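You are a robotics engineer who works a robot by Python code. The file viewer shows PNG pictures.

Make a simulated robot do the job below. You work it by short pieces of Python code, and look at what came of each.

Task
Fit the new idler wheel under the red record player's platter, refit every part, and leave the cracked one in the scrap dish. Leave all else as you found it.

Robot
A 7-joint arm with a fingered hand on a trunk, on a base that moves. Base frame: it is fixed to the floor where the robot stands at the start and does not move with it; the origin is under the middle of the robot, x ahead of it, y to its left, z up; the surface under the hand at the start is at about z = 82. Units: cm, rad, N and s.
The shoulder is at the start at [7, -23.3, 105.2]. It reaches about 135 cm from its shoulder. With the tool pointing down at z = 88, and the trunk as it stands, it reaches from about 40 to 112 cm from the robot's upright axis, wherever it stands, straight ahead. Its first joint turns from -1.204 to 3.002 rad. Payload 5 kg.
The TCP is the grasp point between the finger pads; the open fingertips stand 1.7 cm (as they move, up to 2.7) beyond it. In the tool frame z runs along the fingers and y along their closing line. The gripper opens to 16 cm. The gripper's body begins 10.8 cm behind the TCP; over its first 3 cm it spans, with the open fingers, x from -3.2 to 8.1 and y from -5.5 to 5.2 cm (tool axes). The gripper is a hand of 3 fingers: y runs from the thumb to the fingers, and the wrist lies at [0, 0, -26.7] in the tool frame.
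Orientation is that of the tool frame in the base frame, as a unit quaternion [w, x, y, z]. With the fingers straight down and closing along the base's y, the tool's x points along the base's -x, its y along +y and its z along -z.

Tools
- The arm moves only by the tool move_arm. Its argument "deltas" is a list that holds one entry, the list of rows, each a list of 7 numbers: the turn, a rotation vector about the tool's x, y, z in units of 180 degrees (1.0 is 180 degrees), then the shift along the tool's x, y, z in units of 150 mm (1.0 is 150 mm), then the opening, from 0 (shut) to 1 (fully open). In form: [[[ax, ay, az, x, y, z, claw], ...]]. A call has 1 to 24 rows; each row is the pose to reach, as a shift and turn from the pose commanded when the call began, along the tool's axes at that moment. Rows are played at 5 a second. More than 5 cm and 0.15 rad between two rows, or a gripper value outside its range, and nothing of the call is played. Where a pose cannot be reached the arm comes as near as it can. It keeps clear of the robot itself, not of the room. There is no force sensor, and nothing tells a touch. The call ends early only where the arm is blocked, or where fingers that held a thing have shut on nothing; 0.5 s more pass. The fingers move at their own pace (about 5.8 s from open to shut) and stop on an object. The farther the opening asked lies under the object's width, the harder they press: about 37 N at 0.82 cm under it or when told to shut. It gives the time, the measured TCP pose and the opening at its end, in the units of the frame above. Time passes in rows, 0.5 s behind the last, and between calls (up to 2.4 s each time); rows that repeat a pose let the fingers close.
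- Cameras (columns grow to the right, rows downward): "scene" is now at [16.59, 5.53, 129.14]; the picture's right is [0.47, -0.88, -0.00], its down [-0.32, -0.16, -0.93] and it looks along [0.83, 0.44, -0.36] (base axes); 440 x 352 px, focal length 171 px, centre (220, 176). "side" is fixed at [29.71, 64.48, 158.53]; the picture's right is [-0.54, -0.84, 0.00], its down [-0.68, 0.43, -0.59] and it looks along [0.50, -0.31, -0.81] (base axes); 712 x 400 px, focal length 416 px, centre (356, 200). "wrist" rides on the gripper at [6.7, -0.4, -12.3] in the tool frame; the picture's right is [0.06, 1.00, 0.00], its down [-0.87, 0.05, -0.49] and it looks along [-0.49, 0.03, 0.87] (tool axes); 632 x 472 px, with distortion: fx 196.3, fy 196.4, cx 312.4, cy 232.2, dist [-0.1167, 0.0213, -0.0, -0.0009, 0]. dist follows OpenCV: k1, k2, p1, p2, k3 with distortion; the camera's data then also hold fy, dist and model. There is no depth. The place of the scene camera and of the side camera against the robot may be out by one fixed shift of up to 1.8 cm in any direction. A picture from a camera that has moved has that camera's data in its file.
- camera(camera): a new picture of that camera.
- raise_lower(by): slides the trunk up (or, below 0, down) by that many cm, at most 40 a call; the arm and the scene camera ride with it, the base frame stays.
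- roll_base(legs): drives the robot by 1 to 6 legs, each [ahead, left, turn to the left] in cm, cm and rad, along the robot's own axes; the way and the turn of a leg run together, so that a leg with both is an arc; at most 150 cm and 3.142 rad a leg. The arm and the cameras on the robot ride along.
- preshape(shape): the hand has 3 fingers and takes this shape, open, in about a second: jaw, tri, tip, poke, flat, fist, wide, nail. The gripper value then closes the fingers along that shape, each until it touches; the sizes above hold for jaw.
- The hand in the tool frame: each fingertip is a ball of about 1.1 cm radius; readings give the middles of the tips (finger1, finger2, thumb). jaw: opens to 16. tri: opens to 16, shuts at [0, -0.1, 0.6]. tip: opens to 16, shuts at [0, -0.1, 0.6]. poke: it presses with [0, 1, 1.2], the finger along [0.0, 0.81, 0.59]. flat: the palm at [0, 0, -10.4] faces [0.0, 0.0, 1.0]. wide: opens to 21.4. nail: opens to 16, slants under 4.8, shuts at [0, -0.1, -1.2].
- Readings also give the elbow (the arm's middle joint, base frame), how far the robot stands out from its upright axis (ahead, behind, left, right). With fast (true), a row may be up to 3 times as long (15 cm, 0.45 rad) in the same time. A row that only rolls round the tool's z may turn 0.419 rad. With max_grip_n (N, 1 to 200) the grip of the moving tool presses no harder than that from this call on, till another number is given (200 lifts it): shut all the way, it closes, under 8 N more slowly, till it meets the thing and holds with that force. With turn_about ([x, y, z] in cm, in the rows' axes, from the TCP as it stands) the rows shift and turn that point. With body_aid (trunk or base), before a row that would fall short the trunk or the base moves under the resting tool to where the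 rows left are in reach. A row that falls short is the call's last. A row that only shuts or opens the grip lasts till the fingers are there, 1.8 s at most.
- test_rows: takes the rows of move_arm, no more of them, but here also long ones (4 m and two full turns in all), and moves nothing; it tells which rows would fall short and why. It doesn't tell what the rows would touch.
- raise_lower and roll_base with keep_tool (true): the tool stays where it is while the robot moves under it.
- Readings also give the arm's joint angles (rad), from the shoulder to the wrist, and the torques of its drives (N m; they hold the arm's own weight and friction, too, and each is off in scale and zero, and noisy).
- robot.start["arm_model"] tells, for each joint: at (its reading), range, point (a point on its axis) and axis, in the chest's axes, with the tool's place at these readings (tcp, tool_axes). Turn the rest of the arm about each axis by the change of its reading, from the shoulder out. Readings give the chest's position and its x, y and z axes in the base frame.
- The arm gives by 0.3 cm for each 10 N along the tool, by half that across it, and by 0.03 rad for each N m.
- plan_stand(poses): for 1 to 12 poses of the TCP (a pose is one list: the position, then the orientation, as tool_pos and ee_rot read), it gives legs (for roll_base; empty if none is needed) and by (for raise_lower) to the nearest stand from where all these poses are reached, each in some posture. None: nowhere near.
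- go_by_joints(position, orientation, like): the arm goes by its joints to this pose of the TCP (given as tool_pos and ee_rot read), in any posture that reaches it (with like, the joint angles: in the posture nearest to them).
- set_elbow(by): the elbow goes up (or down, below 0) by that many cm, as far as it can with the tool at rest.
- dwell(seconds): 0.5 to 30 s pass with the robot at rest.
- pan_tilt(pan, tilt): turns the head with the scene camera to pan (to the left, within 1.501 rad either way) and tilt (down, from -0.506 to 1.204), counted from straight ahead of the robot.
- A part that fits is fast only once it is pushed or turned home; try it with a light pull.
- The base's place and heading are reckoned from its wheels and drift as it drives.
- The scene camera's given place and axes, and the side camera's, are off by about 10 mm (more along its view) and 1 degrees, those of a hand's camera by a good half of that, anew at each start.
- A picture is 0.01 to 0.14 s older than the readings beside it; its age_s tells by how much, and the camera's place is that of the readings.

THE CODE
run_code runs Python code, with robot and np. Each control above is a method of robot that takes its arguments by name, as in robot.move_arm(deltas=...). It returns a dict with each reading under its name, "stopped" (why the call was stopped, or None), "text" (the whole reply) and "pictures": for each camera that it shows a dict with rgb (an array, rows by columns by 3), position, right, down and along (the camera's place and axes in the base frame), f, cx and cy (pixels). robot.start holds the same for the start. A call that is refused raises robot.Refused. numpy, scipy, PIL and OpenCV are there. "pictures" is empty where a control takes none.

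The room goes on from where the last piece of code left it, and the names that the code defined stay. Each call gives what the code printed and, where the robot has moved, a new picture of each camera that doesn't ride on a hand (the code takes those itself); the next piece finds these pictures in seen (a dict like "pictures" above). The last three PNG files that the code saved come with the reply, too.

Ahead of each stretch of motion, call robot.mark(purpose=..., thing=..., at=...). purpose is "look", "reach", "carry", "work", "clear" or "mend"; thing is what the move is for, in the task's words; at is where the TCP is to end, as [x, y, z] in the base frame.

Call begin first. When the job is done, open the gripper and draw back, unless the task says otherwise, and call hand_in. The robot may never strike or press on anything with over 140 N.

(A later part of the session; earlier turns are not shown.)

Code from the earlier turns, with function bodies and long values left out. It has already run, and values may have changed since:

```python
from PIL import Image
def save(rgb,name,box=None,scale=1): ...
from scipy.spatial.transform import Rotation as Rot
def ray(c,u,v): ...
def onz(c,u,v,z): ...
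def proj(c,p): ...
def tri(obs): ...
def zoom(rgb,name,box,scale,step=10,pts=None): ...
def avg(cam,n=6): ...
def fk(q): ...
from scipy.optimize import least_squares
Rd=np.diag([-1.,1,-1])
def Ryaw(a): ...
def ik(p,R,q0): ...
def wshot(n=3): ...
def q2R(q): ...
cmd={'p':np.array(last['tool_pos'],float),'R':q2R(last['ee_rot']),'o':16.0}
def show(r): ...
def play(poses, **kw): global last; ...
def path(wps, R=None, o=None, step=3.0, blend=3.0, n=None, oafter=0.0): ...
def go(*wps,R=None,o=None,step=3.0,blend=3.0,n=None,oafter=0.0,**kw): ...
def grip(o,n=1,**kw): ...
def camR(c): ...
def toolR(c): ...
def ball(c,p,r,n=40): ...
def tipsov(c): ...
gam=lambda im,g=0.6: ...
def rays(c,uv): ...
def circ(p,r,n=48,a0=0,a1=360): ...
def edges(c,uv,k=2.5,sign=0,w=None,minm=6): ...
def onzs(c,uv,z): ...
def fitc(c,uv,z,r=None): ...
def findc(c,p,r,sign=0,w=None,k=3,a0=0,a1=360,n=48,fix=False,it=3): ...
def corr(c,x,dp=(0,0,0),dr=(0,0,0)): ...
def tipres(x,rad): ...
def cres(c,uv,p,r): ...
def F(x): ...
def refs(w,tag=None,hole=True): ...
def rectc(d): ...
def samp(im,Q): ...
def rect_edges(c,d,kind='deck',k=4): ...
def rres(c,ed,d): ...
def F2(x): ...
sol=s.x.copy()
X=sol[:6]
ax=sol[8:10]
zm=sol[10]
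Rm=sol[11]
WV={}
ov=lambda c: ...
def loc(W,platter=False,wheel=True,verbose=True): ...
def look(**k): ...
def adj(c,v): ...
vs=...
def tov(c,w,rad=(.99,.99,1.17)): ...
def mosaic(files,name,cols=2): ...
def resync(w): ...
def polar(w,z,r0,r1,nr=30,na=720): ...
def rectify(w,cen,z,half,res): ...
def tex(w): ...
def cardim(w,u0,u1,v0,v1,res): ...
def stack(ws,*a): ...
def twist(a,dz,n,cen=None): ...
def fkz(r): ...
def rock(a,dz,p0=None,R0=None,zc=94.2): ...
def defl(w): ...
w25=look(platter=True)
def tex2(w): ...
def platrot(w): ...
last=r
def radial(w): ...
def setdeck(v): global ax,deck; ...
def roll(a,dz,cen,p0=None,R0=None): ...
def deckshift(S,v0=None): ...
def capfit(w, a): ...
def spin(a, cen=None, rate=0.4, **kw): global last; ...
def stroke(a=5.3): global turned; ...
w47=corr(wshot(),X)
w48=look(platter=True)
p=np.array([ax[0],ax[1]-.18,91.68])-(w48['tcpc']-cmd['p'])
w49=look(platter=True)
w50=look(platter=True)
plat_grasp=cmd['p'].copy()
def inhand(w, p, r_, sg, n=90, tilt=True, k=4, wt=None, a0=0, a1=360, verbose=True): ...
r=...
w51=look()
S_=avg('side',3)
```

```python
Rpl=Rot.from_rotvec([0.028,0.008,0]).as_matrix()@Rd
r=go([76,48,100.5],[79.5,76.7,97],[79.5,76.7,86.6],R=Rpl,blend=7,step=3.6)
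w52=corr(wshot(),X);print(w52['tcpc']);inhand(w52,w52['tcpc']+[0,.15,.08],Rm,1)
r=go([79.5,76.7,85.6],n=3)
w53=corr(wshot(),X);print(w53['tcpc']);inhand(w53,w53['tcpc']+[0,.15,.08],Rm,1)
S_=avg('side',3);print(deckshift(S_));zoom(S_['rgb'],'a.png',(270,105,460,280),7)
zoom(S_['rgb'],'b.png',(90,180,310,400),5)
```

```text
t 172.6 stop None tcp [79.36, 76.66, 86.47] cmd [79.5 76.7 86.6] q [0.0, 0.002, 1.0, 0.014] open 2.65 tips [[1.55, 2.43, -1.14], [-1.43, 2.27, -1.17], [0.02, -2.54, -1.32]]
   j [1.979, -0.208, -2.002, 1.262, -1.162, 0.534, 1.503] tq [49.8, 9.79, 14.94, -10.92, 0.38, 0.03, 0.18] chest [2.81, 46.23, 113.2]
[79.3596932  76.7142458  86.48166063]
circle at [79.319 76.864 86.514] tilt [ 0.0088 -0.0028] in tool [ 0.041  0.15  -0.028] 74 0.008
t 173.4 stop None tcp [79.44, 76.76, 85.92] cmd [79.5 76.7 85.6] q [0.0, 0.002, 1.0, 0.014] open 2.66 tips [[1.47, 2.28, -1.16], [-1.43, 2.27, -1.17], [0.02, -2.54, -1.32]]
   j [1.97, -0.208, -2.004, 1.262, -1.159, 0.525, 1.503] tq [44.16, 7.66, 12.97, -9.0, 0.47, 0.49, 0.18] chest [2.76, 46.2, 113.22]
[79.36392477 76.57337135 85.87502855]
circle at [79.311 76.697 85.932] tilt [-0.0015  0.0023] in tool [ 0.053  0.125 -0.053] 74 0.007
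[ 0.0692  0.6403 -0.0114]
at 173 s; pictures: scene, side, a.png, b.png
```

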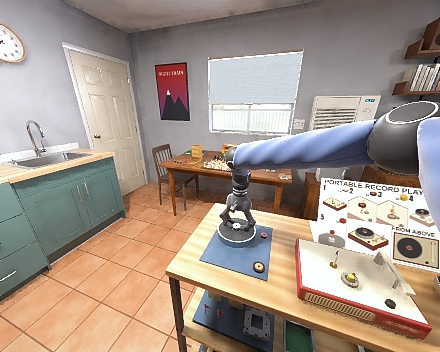

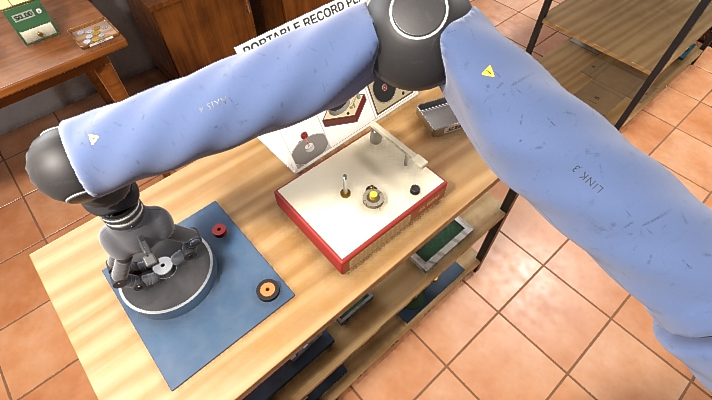

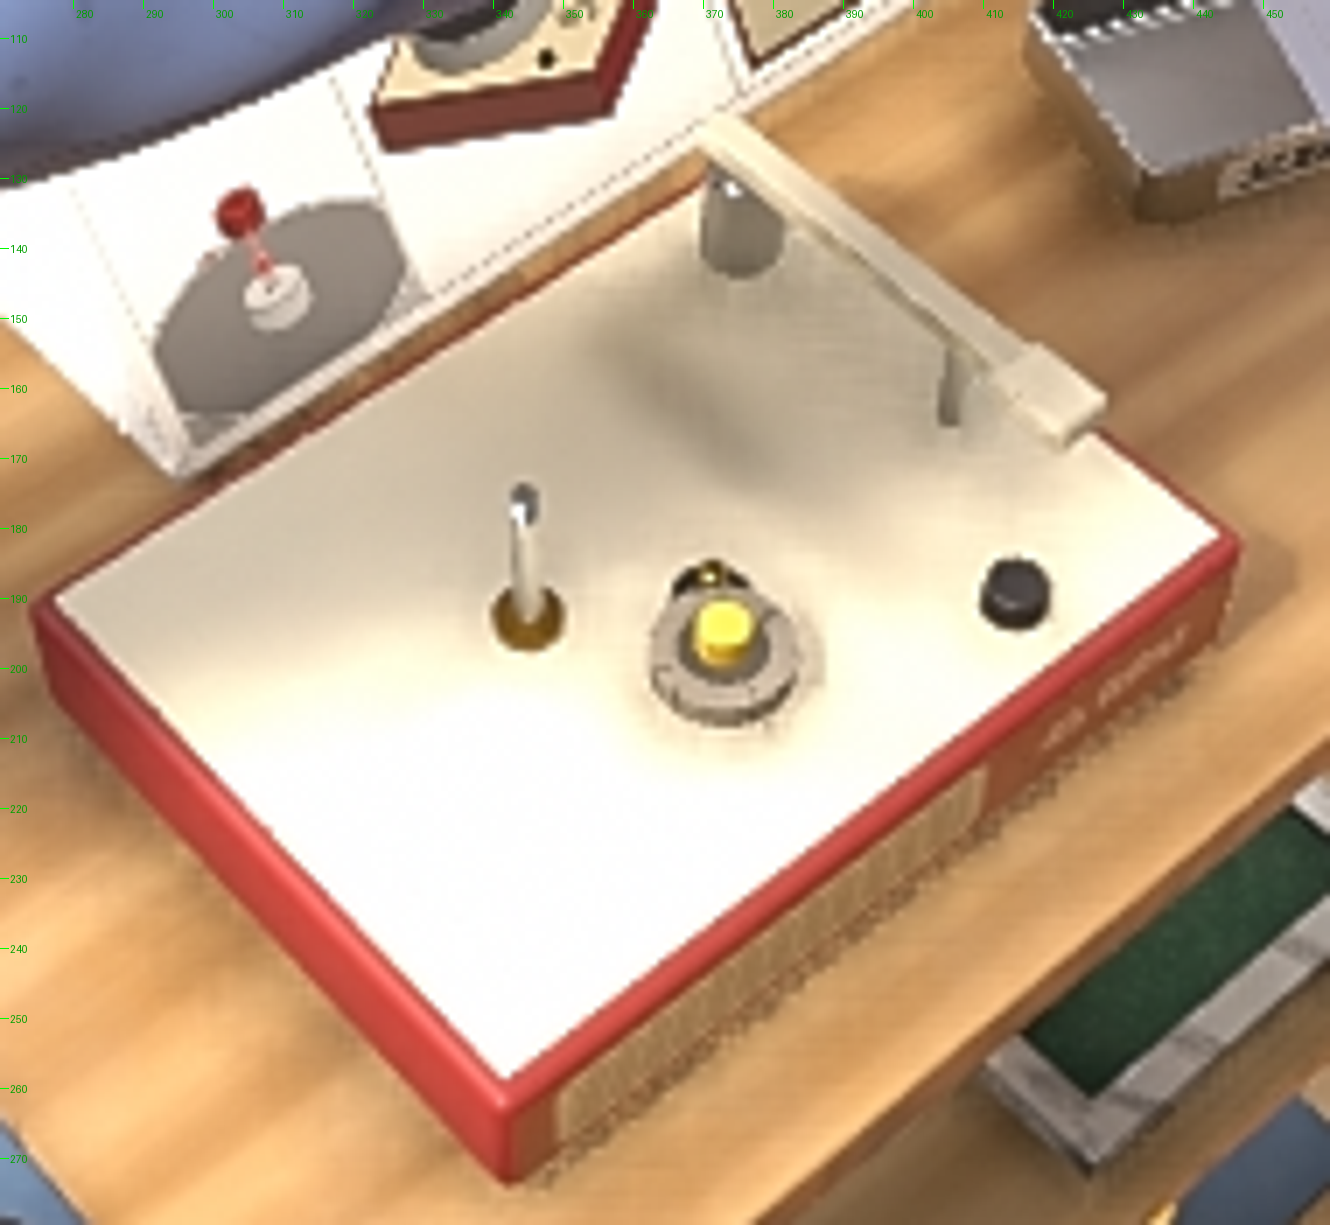

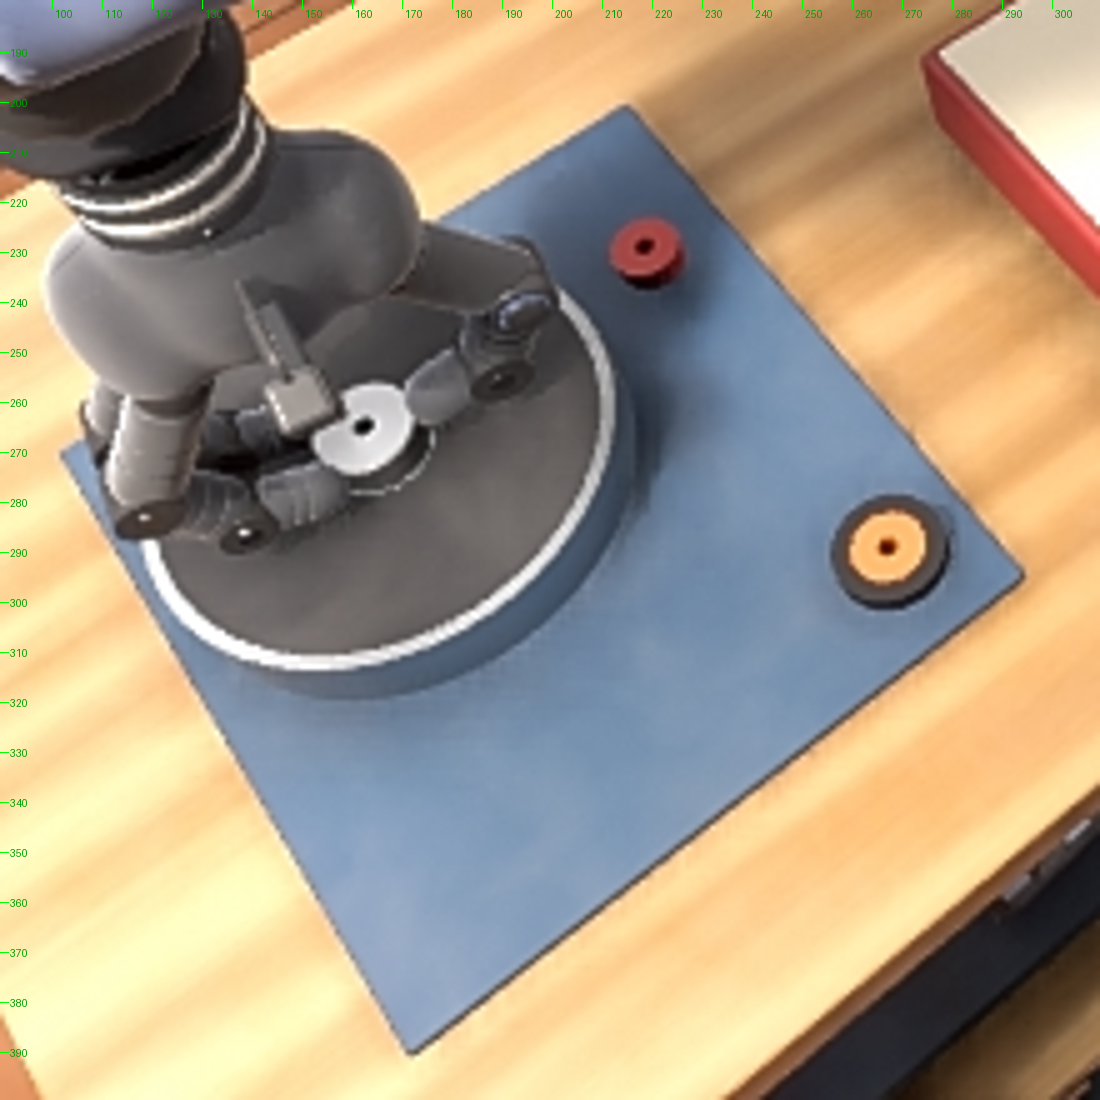

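```python
SC=adj(S_,vs)
for nm,u,v,z in (('yellow',373,193.6,91.0),('wheel',373.2,197.3,89.8),('motor',371.2,186.3,89.9),('knob',414.6,188.3,89.7),('spin',344.5,175.6,94.4),('head',421,160.5,92.5)):print(nm,onz(SC,u,v,z).round(2))
py=onz(SC,373,193.6,91.0)
robot.mark(purpose='clear',thing="platter",at=[79.5,76.7,90])
r=play([(np.array([79.5,76.7,85.85]),Rpl,0),(np.array([79.5,76.7,85.85]),Rpl,4.3)])
w54=corr(wshot(),X);print(w54['tcpc']);inhand(w54,w54['tcpc']+[0,.15,.08],Rm,1);platP=cmd['p'].copy()
Ry=Ryaw(0.2)
robot.mark(purpose='reach',thing="yellow cap on the idler's post",at=[py[0],py[1],89.9])
r=go([79.5,76.7,98],[py[0],py[1]+8,99.5],[py[0],py[1],95.5],R=Ry,o=3.0,oafter=.3,blend=7,step=3.8)
w55=look();defl(w55)
zoom(w55['rgb'],'a.png',(0,0,632,472),2,50)
zoom(w55['rgb'],'b.png',(255,155,385,265),10)
```

```text
yellow [69.97 35.47 91.  ]
wheel [69.88 35.43 89.8 ]
motor [72.37 34.27 89.9 ]
knob [67.26 26.93 89.7 ]
spin [74.6  39.22 94.4 ]
head [70.8  22.98 92.5 ]
t 174.9 stop None tcp [79.47, 76.66, 85.9] cmd [79.5  76.7  85.85] q [-0.001, 0.001, 1.0, 0.014] open 4.11 tips [[1.45, 3.21, -1.09], [-1.48, 3.16, -1.13], [0.03, -3.28, -1.35]]
   j [1.97, -0.206, -2.004, 1.262, -1.159, 0.525, 1.503] tq [45.81, 7.63, 12.92, -9.66, 0.27, 0.1, 0.25] chest [2.77, 46.22, 113.2]
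[79.62023097 76.47418748 85.83386052]
circle at [79.603 76.611 85.964] tilt [-0.0023  0.0018] in tool [ 0.018  0.141 -0.126] 74 0.006
t 180.5 stop None tcp [69.81, 35.52, 95.48] cmd [69.97 35.47 95.5 ] q [0.002, -0.097, 0.995, -0.001] open 2.87 tips [[1.52, 2.66, -1.24], [-1.5, 2.49, -1.16], [-0.02, -2.72, -1.25]]
   j [2.232, 0.508, -2.056, 2.009, -1.208, 0.45, 1.246] tq [37.38, -4.1, 13.09, -8.58, 0.25, 0.04, 0.31] chest [2.52, 45.95, 113.14]
loc [69.91 35.5  95.56] rot [ 0.0006 -0.003   0.1971] v [-0.093  0.067  0.012  0.001  0.001  0.001] [40, 10, 22, 8] 1 res 0.013
   loc-cmd [-0.06  0.03  0.06]
  defl tool: rot [-0.0003 -0.0031  0.0029] pos [ 0.05  0.05 -0.06]
at 181 s; pictures: scene, side, a.png, b.png
```

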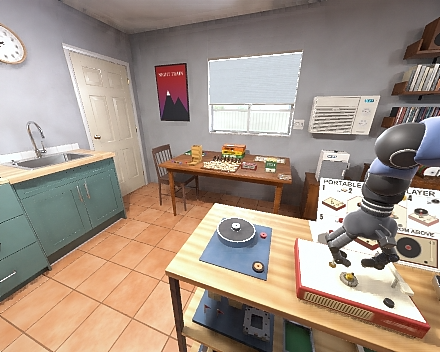

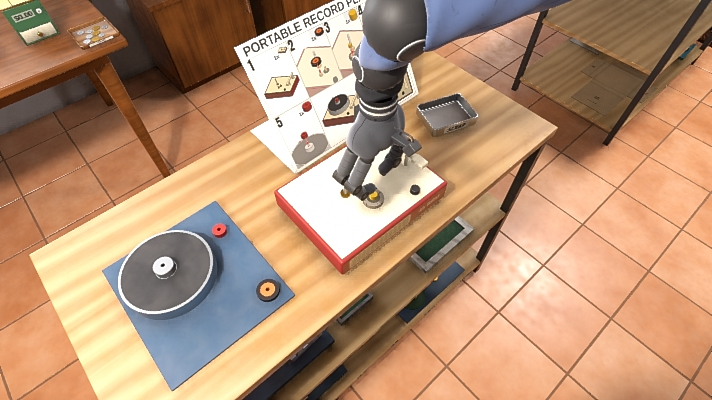

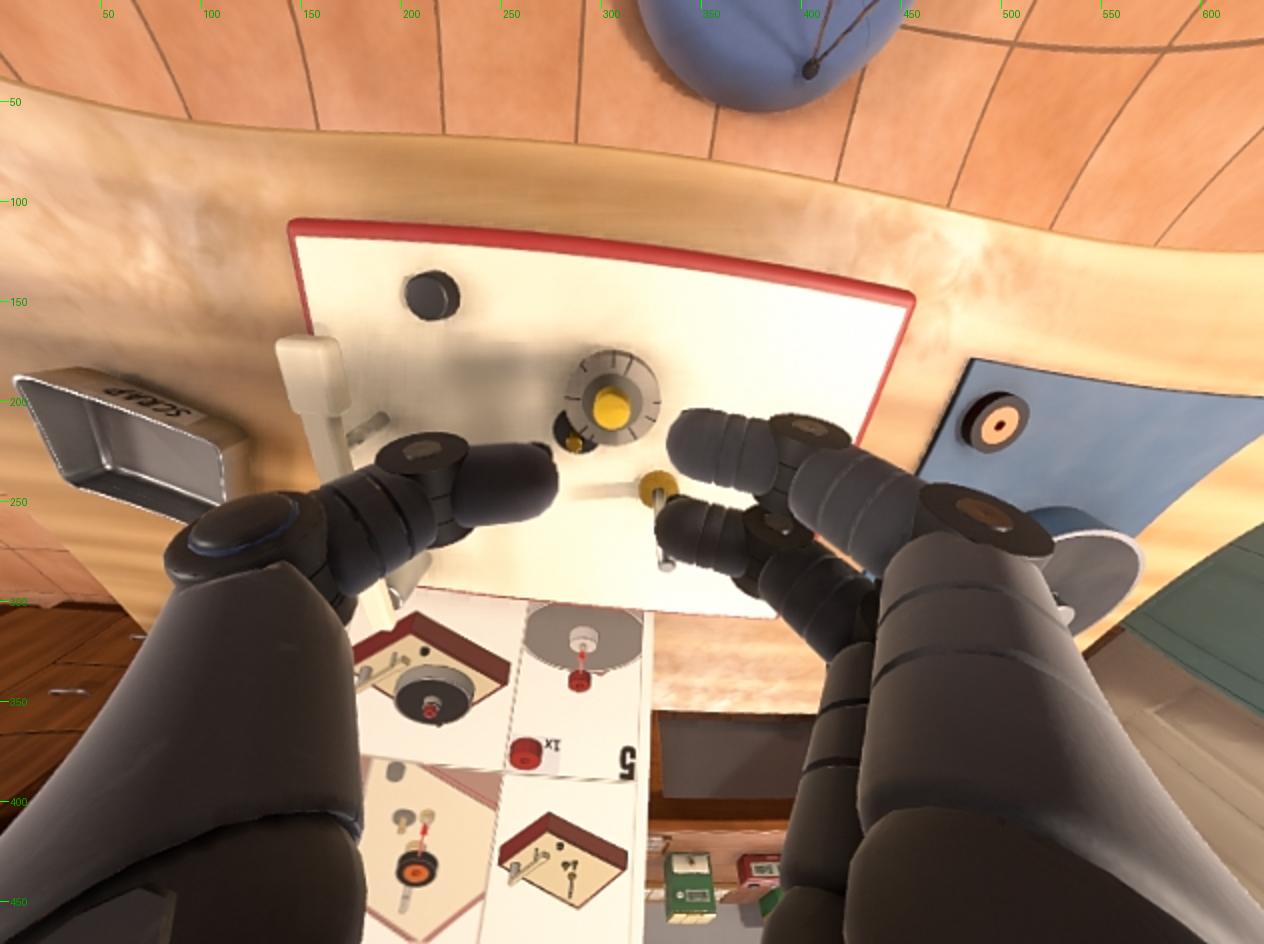

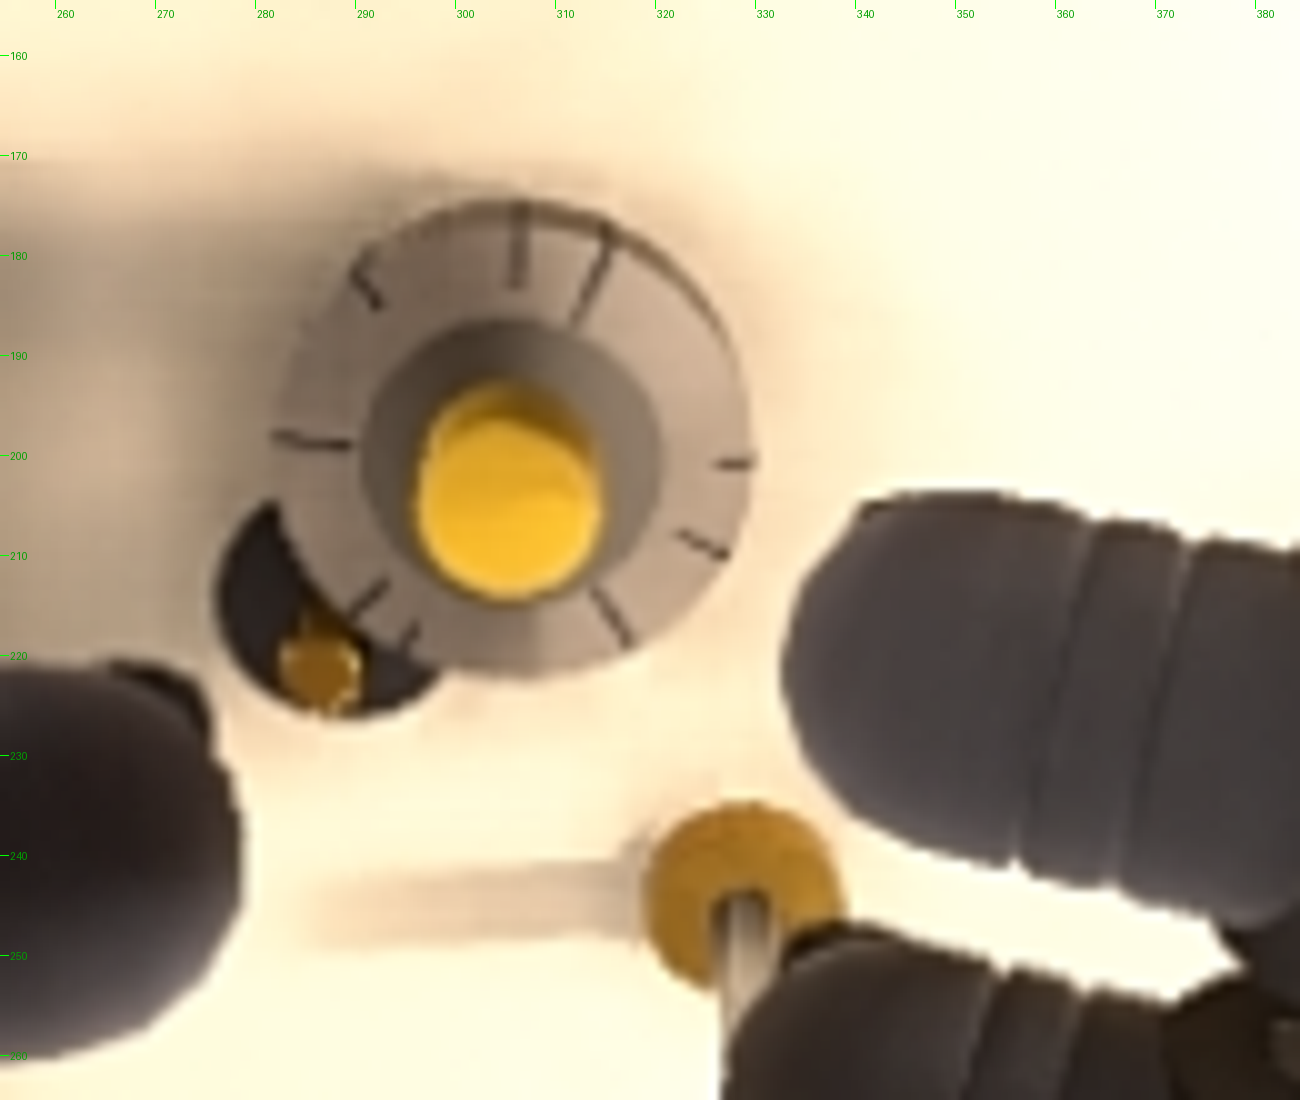

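```python
print(tri([(w55,305.4,205.3),(SC,373,193.6)]),tri([(w55,305.6,200.7),(SC,373.2,197.3)]),tri([(w55,286.6,221.5),(SC,371.2,186.3)]),tri([(w55,333,282.5),(SC,344.5,175.2)]))
print(onz(w55,333,282.5,94.4),ax)
for z in (89.4,89.8):
    g=onz(w55,305.6,200.7,z)
    print(findc(w55,g,1.4,1,a0=40,a1=320)[:2],findc(w55,g,2.2,1,a0=-15,a1=110)[:2])
for z in (90.8,91.2):
    g=onz(w55,305.4,205.3,z);print(findc(w55,g,.8,-1,w=[.5,.5,0],a0=-90,a1=90)[:2])
w=WV['1'];print(findc(w,sol[14:17],2.2,1,a0=60,a1=200)[:2])
pi_=onz(w55,305.6,200.7,89.6)[:2]
zw=89.6;zy=91.0
ovy=lambda c:proj(c,np.vstack([circ([*pi_,zy],.8,24),circ([*pi_,zw],.8,24),circ([*pi_,zw],1.4),circ([*pi_,zw],2.2),circ([*pi_,zw-1.2],2.2)]))
zoom(w55['rgb'],'b.png',(265,165,345,235),14,pts=ovy(w55))
zoom(SC['rgb'],'a.png',(352,176,394,214),24,pts=ovy(SC))
ovw=lambda c,p:proj(c,np.vstack([circ(p,1.4),circ(p,2.2),circ(np.array(p)-[0,0,1.2],2.2)]))
zoom(gam(w25['rgb']),'c.png',(75,185,135,240),16,pts=ovw(w25,sol[14:17]))
```

```text
(array([70.05389943, 35.38442459, 90.81723564]), [np.float64(0.019323842640950887), np.float64(0.019323842640921237)]) (array([70.05199869, 35.34042286, 89.57246329]), [np.float64(0.03534630591003675), np.float64(0.03534630591002074)]) (array([72.64626641, 34.08559722, 89.49287041]), [np.float64(0.024867178707907365), np.float64(0.02486717870791412)]) (array([74.77482244, 39.12337885, 94.29514517]), [np.float64(0.013742823369815341), np.float64(0.01374282336979384)])
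[74.69875059 39.08438758 94.4       ] [74.80037833 39.13603109]
(array([70.18644588, 35.38477105, 89.4       ]), np.float64(1.4064081052069555)) (array([70.17313182, 35.39283606, 89.4       ]), np.float64(2.222879276405687))
(array([70.03767453, 35.36442898, 89.8       ]), np.float64(1.3735731986039303)) (array([70.02170474, 35.37010167, 89.8       ]), np.float64(2.1740533855693047))
(array([70.09578993, 35.38491803, 90.8       ]), np.float64(0.7741846026859172))
(array([69.93457434, 35.36289348, 91.2       ]), np.float64(0.7556185719637832))
(array([66.37913868, 61.85783007, 83.77088746]), np.float64(2.1843606292581783))
at 181 s; pictures: b.png, a.png, c.png
```

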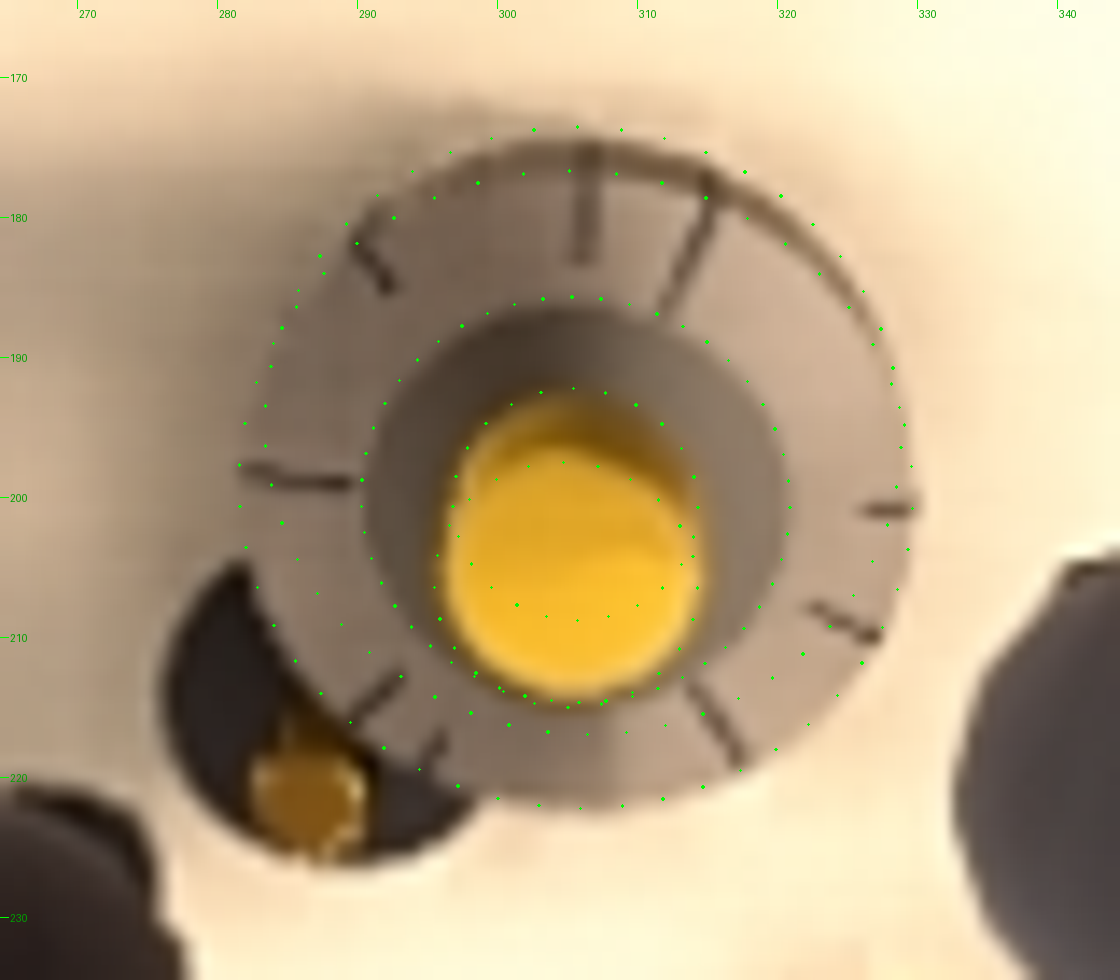

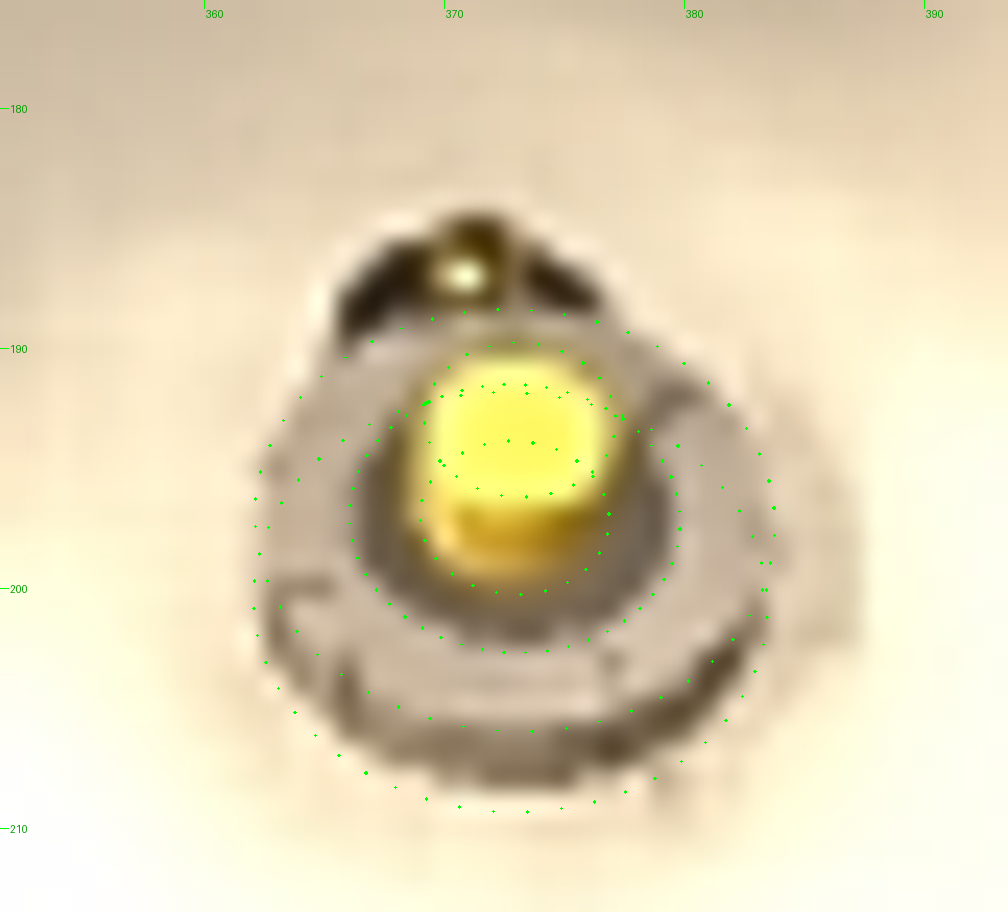

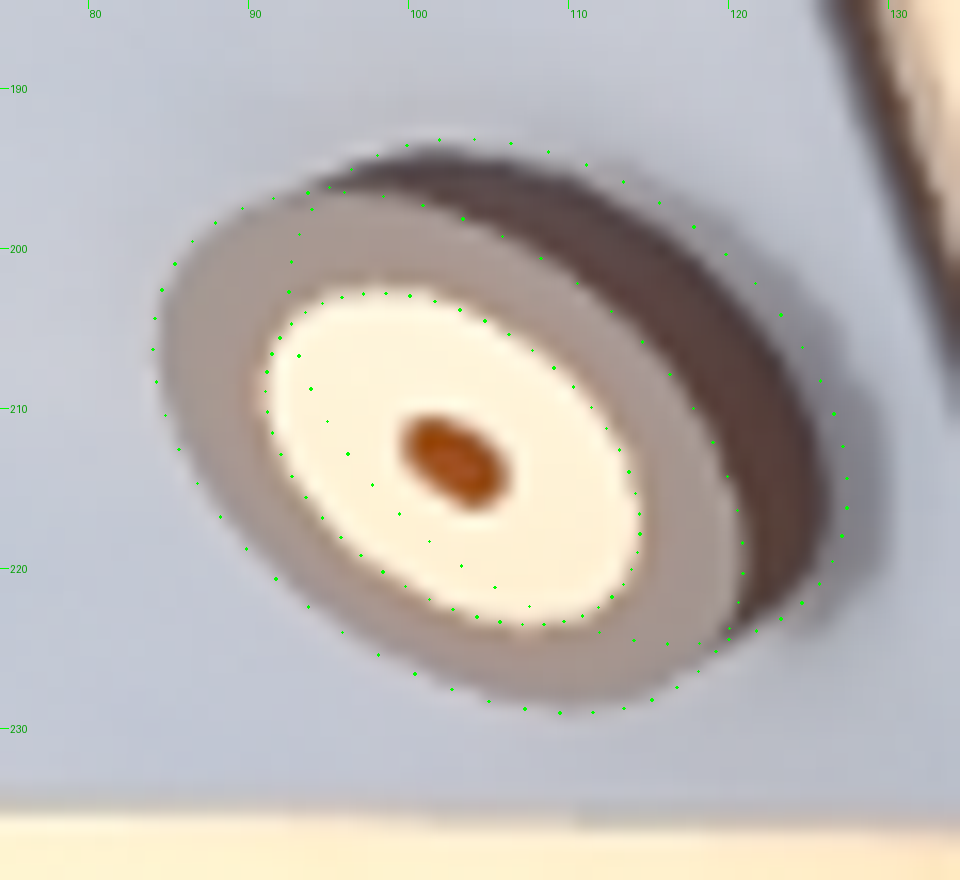

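```python
pi_=np.array([70.12,35.38]);zw=89.52;zy=90.8
p=np.r_[pi_,89.45]-0.42*Ry[:,1]-(w55['tcpc']-cmd['p'])
r=go(p,o=2.2,n=6)
w56=look();defl(w56)
def radial(w,a=None): 
    a=ax if a is None else a
    T=np.array([w['tcpc']+w['Rt']@t for t in w['tips']]);print('radial',np.linalg.norm(T[:,:2]-a[:2],axis=1).round(2),'z',T[:,2].round(2))
radial(w56,pi_)
ovy=lambda c:proj(c,np.vstack([circ([*pi_,zy],.77,24),circ([*pi_,zw+.05],.77,24),circ([*pi_,zw],1.4),circ([*pi_,zw],2.19),circ([*pi_,zw-1.0],2.19)]))
zoom(gam(w56['rgb'],.8),'b.png',(245,180,375,290),10,pts=ovy(w56))
print(findc(w56,[*pi_,zw],2.19,1,a0=-35,a1=45,fix=True)[:2],findc(w56,[*pi_,zw],1.4,1,a0=130,a1=260,fix=True)[:2],findc(w56,[*pi_,zy],.77,-1,w=[.5,.5,0],a0=-90,a1=110)[:2])
```

```text
t 182.0 stop None tcp [70.28, 35.05, 89.5] cmd [70.26 34.93 89.39] q [0.001, -0.097, 0.995, -0.001] open 2.09 tips [[1.47, 2.1, -1.21], [-1.57, 2.04, -1.17], [-0.01, -2.35, -1.29]]
   j [2.157, 0.511, -2.089, 2.021, -1.168, 0.358, 1.255] tq [37.51, -4.68, 12.03, -5.77, 0.08, -0.03, 0.22] chest [2.52, 45.93, 113.16]
loc [70.21 34.93 89.5 ] rot [ 0.0013 -0.0025  0.1967] v [ 0.045 -0.092 -0.035  0.002  0.001  0.001] [40, 11, 0, 11] 1 res 0.008
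   loc-cmd [-0.05 -0.    0.1 ]
  defl tool: rot [-0.001  -0.0026  0.0033] pos [ 0.05  0.01 -0.1 ]
radial [2.2  2.23 2.81] z [90.7  90.67 90.78]
(array([70.20494008, 35.33963646, 89.52      ]), 2.19) (array([70.17600366, 35.37929547, 89.52      ]), 1.4) (array([70.11509009, 35.35879145, 90.8       ]), np.float64(0.7577265702616202))
at 182 s; pictures: scene, side, b.png
```

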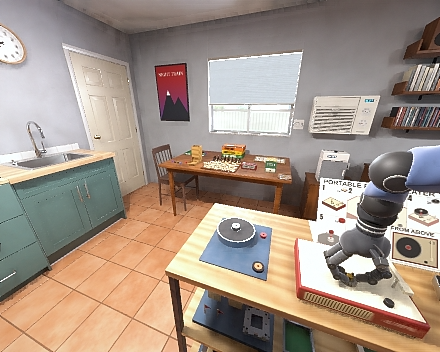

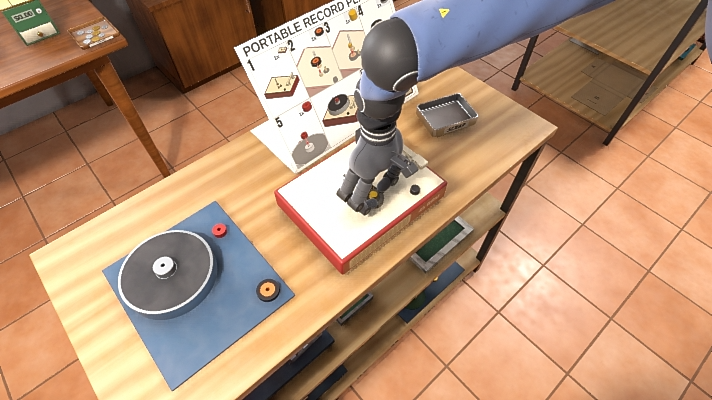

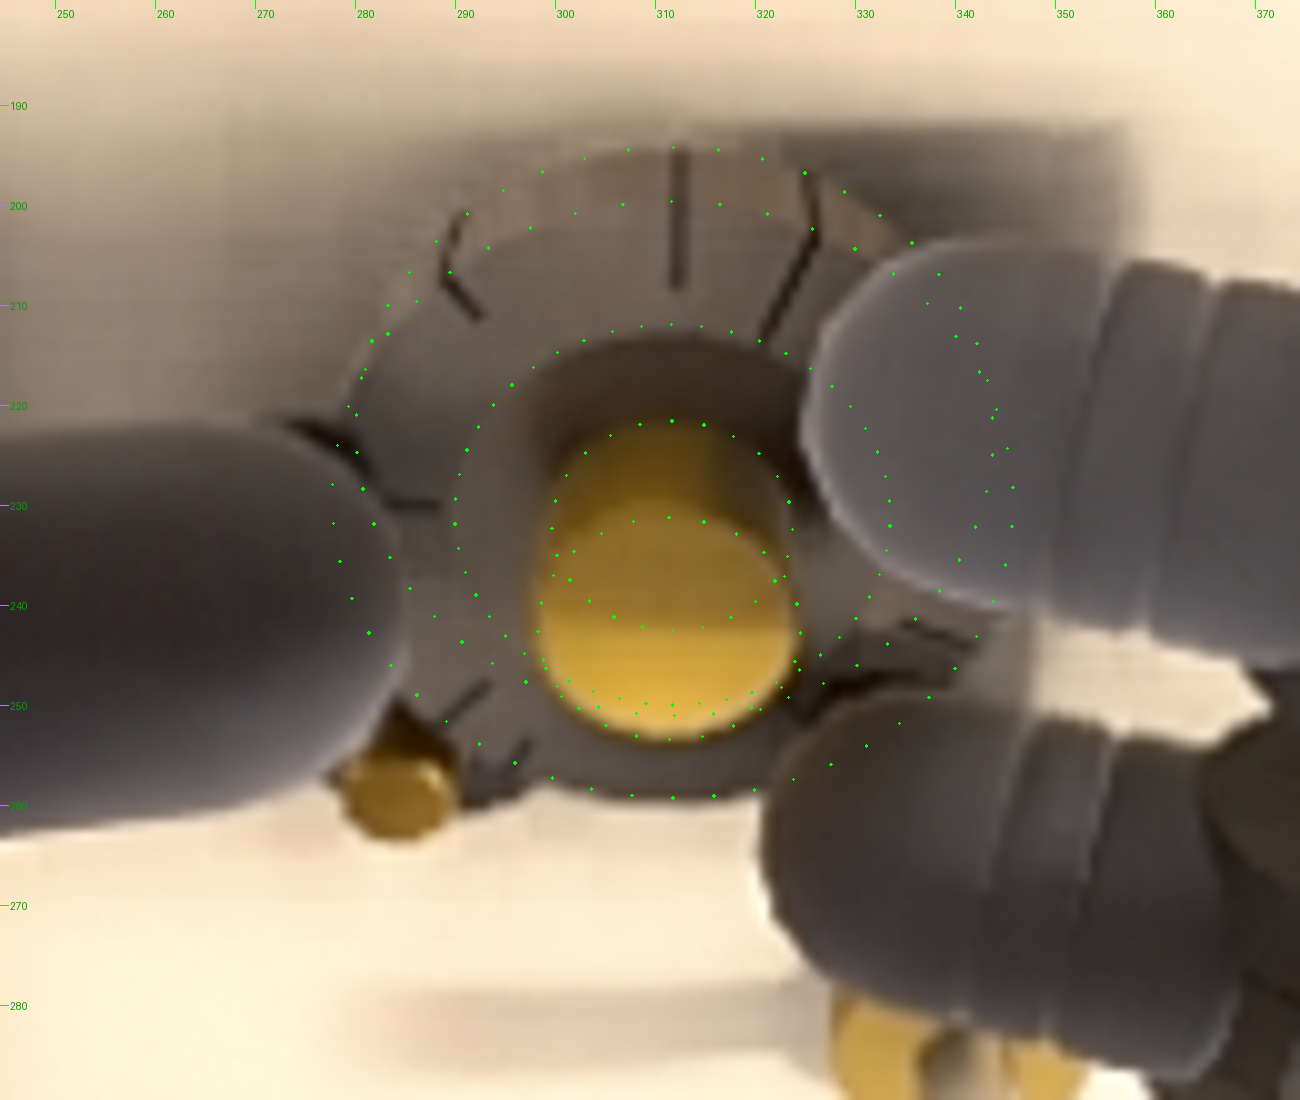

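```python
pi_=np.array([70.12,35.365]);zw=89.58;zy=90.76
p=cmd['p']+[0,0.02,-0.2]
r=play([(cmd['p'],Ry,1.6),(p,Ry,1.6)]+[(p,Ry,0)]*5,max_grip_n=15)
w57=look();defl(w57);radial(w57,pi_)
zoom(gam(w57['rgb'],.7),'b.png',(245,180,375,290),10,pts=np.vstack([ovy(w57)]))
```

```text
t 184.8 stop None tcp [70.23, 34.98, 89.3] cmd [70.26 34.95 89.19] q [0.001, -0.097, 0.995, 0.0] open 0.25 tips [[1.52, 1.26, -1.32], [-1.51, 0.57, -1.42], [0.05, -1.27, -1.45]]
   j [2.154, 0.513, -2.089, 2.021, -1.166, 0.356, 1.255] tq [38.84, -5.18, 14.29, -5.71, 0.79, 0.11, 0.14] chest [2.52, 45.92, 113.15]
loc [70.26 34.93 89.32] rot [ 0.003  -0.0016  0.1962] v [-0.075  0.029 -0.034  0.002  0.001  0.001] [40, 11, 0, 17] 1 res 0.006
   loc-cmd [-0.01 -0.03  0.13]
  defl tool: rot [-0.0028 -0.0019  0.0038] pos [ 0.01 -0.02 -0.13]
radial [1.68 1.56 1.73] z [90.64 90.74 90.77]
at 185 s; pictures: scene, side, b.png
```

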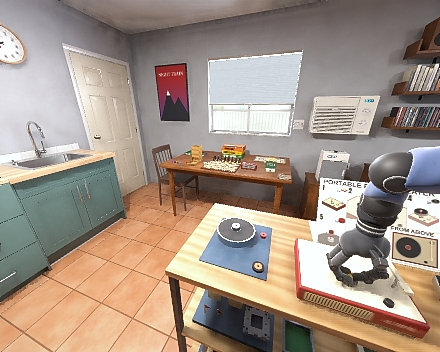

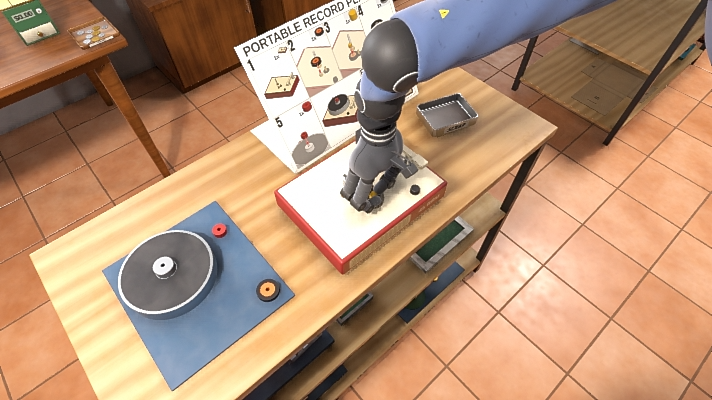

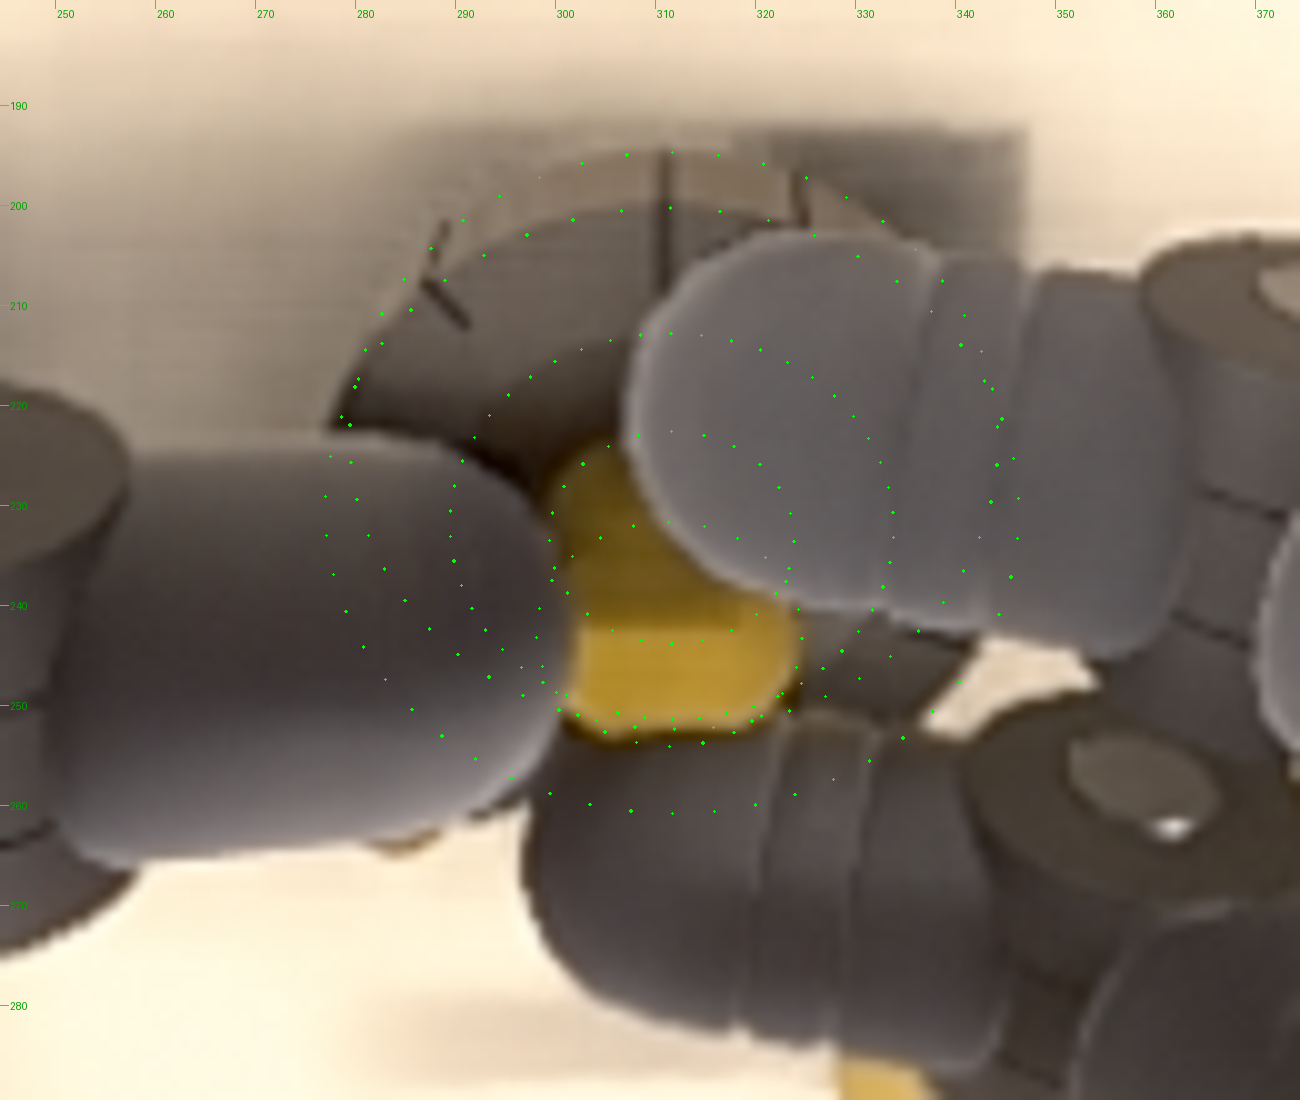

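```python
import inspect
print(cmd)
w=wshot()
print(w.keys())
```

```text
{'p': array([70.2629938 , 34.95340169, 89.19428809]), 'R': array([[-0.98006658, -0.19866933,  0.        ],
       [-0.19866933,  0.98006658,  0.        ],
       [ 0.        ,  0.        , -1.        ]]), 'o': 0}
dict_keys(['position', 'right', 'down', 'along', 'f', 'cx', 'cy', 'fy', 'dist', 'model', 'age_s', 'rgb', 'tcp', 'q', 'tips'])
at 185 s; pictures: none, as the robot has not moved
```

```python
w=look();defl(w)
wy0=w
pp=ovy(w);c=pp.mean(0);print(c)
box=(int(c[0]-60),int(c[1]-55),int(c[0]+60),int(c[1]+45))
zoom(gam(w['rgb']),'a.png',box,8,10)
zoom(gam(w['rgb']),'b.png',box,8,10,pp)
Image.fromarray(np.clip(gam(w['rgb']),0,255).astype(np.uint8)).resize((1264,944)).save('c.png')
print(last['text'])
```

```text
loc [70.26 34.93 89.32] rot [ 0.0028 -0.001   0.1961] v [-0.074  0.035 -0.033  0.002  0.001  0.   ] [39, 6, 0, 19] 1 res 0.007
   loc-cmd [-0.01 -0.02  0.13]
  defl tool: rot [-0.0027 -0.0013  0.0039] pos [ 0.01 -0.02 -0.13]
[311.60054178 231.84848476]
time: 184.8
tool_pos: [70.23, 34.98, 89.3]
ee_rot: [0.001, -0.097, 0.995, 0.0]
opening: 0.25
shape: nail
fingertips: [[1.52, 1.26, -1.32], [-1.51, 0.57, -1.42], [0.05, -1.27, -1.45]]
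joint angles: [2.154, 0.513, -2.089, 2.021, -1.166, 0.356, 1.255]
joint torques: [38.84, -5.18, 14.29, -5.71, 0.79, 0.11, 0.14]
elbow: [52.36, -1.39, 139.89]
joints allow a turn about the tool's z of: [1.745, -4.363]
trunk travel left (down, up): [-52.2, 41.8]
robot x, y, heading: [1.7, 46.19, 0.0]
stands out: [73.4, 28.0, 28.0, 57.8]
chest position: [2.52, 45.92, 113.15]
chest axes: [[1.0, -0.0006, -0.0043], [0.0006, 1.0, 0.0034], [0.0043, -0.0034, 1.0]]
head pan, tilt: [0.487, 0.36]
at 185 s; pictures: a.png, b.png, c.png
```

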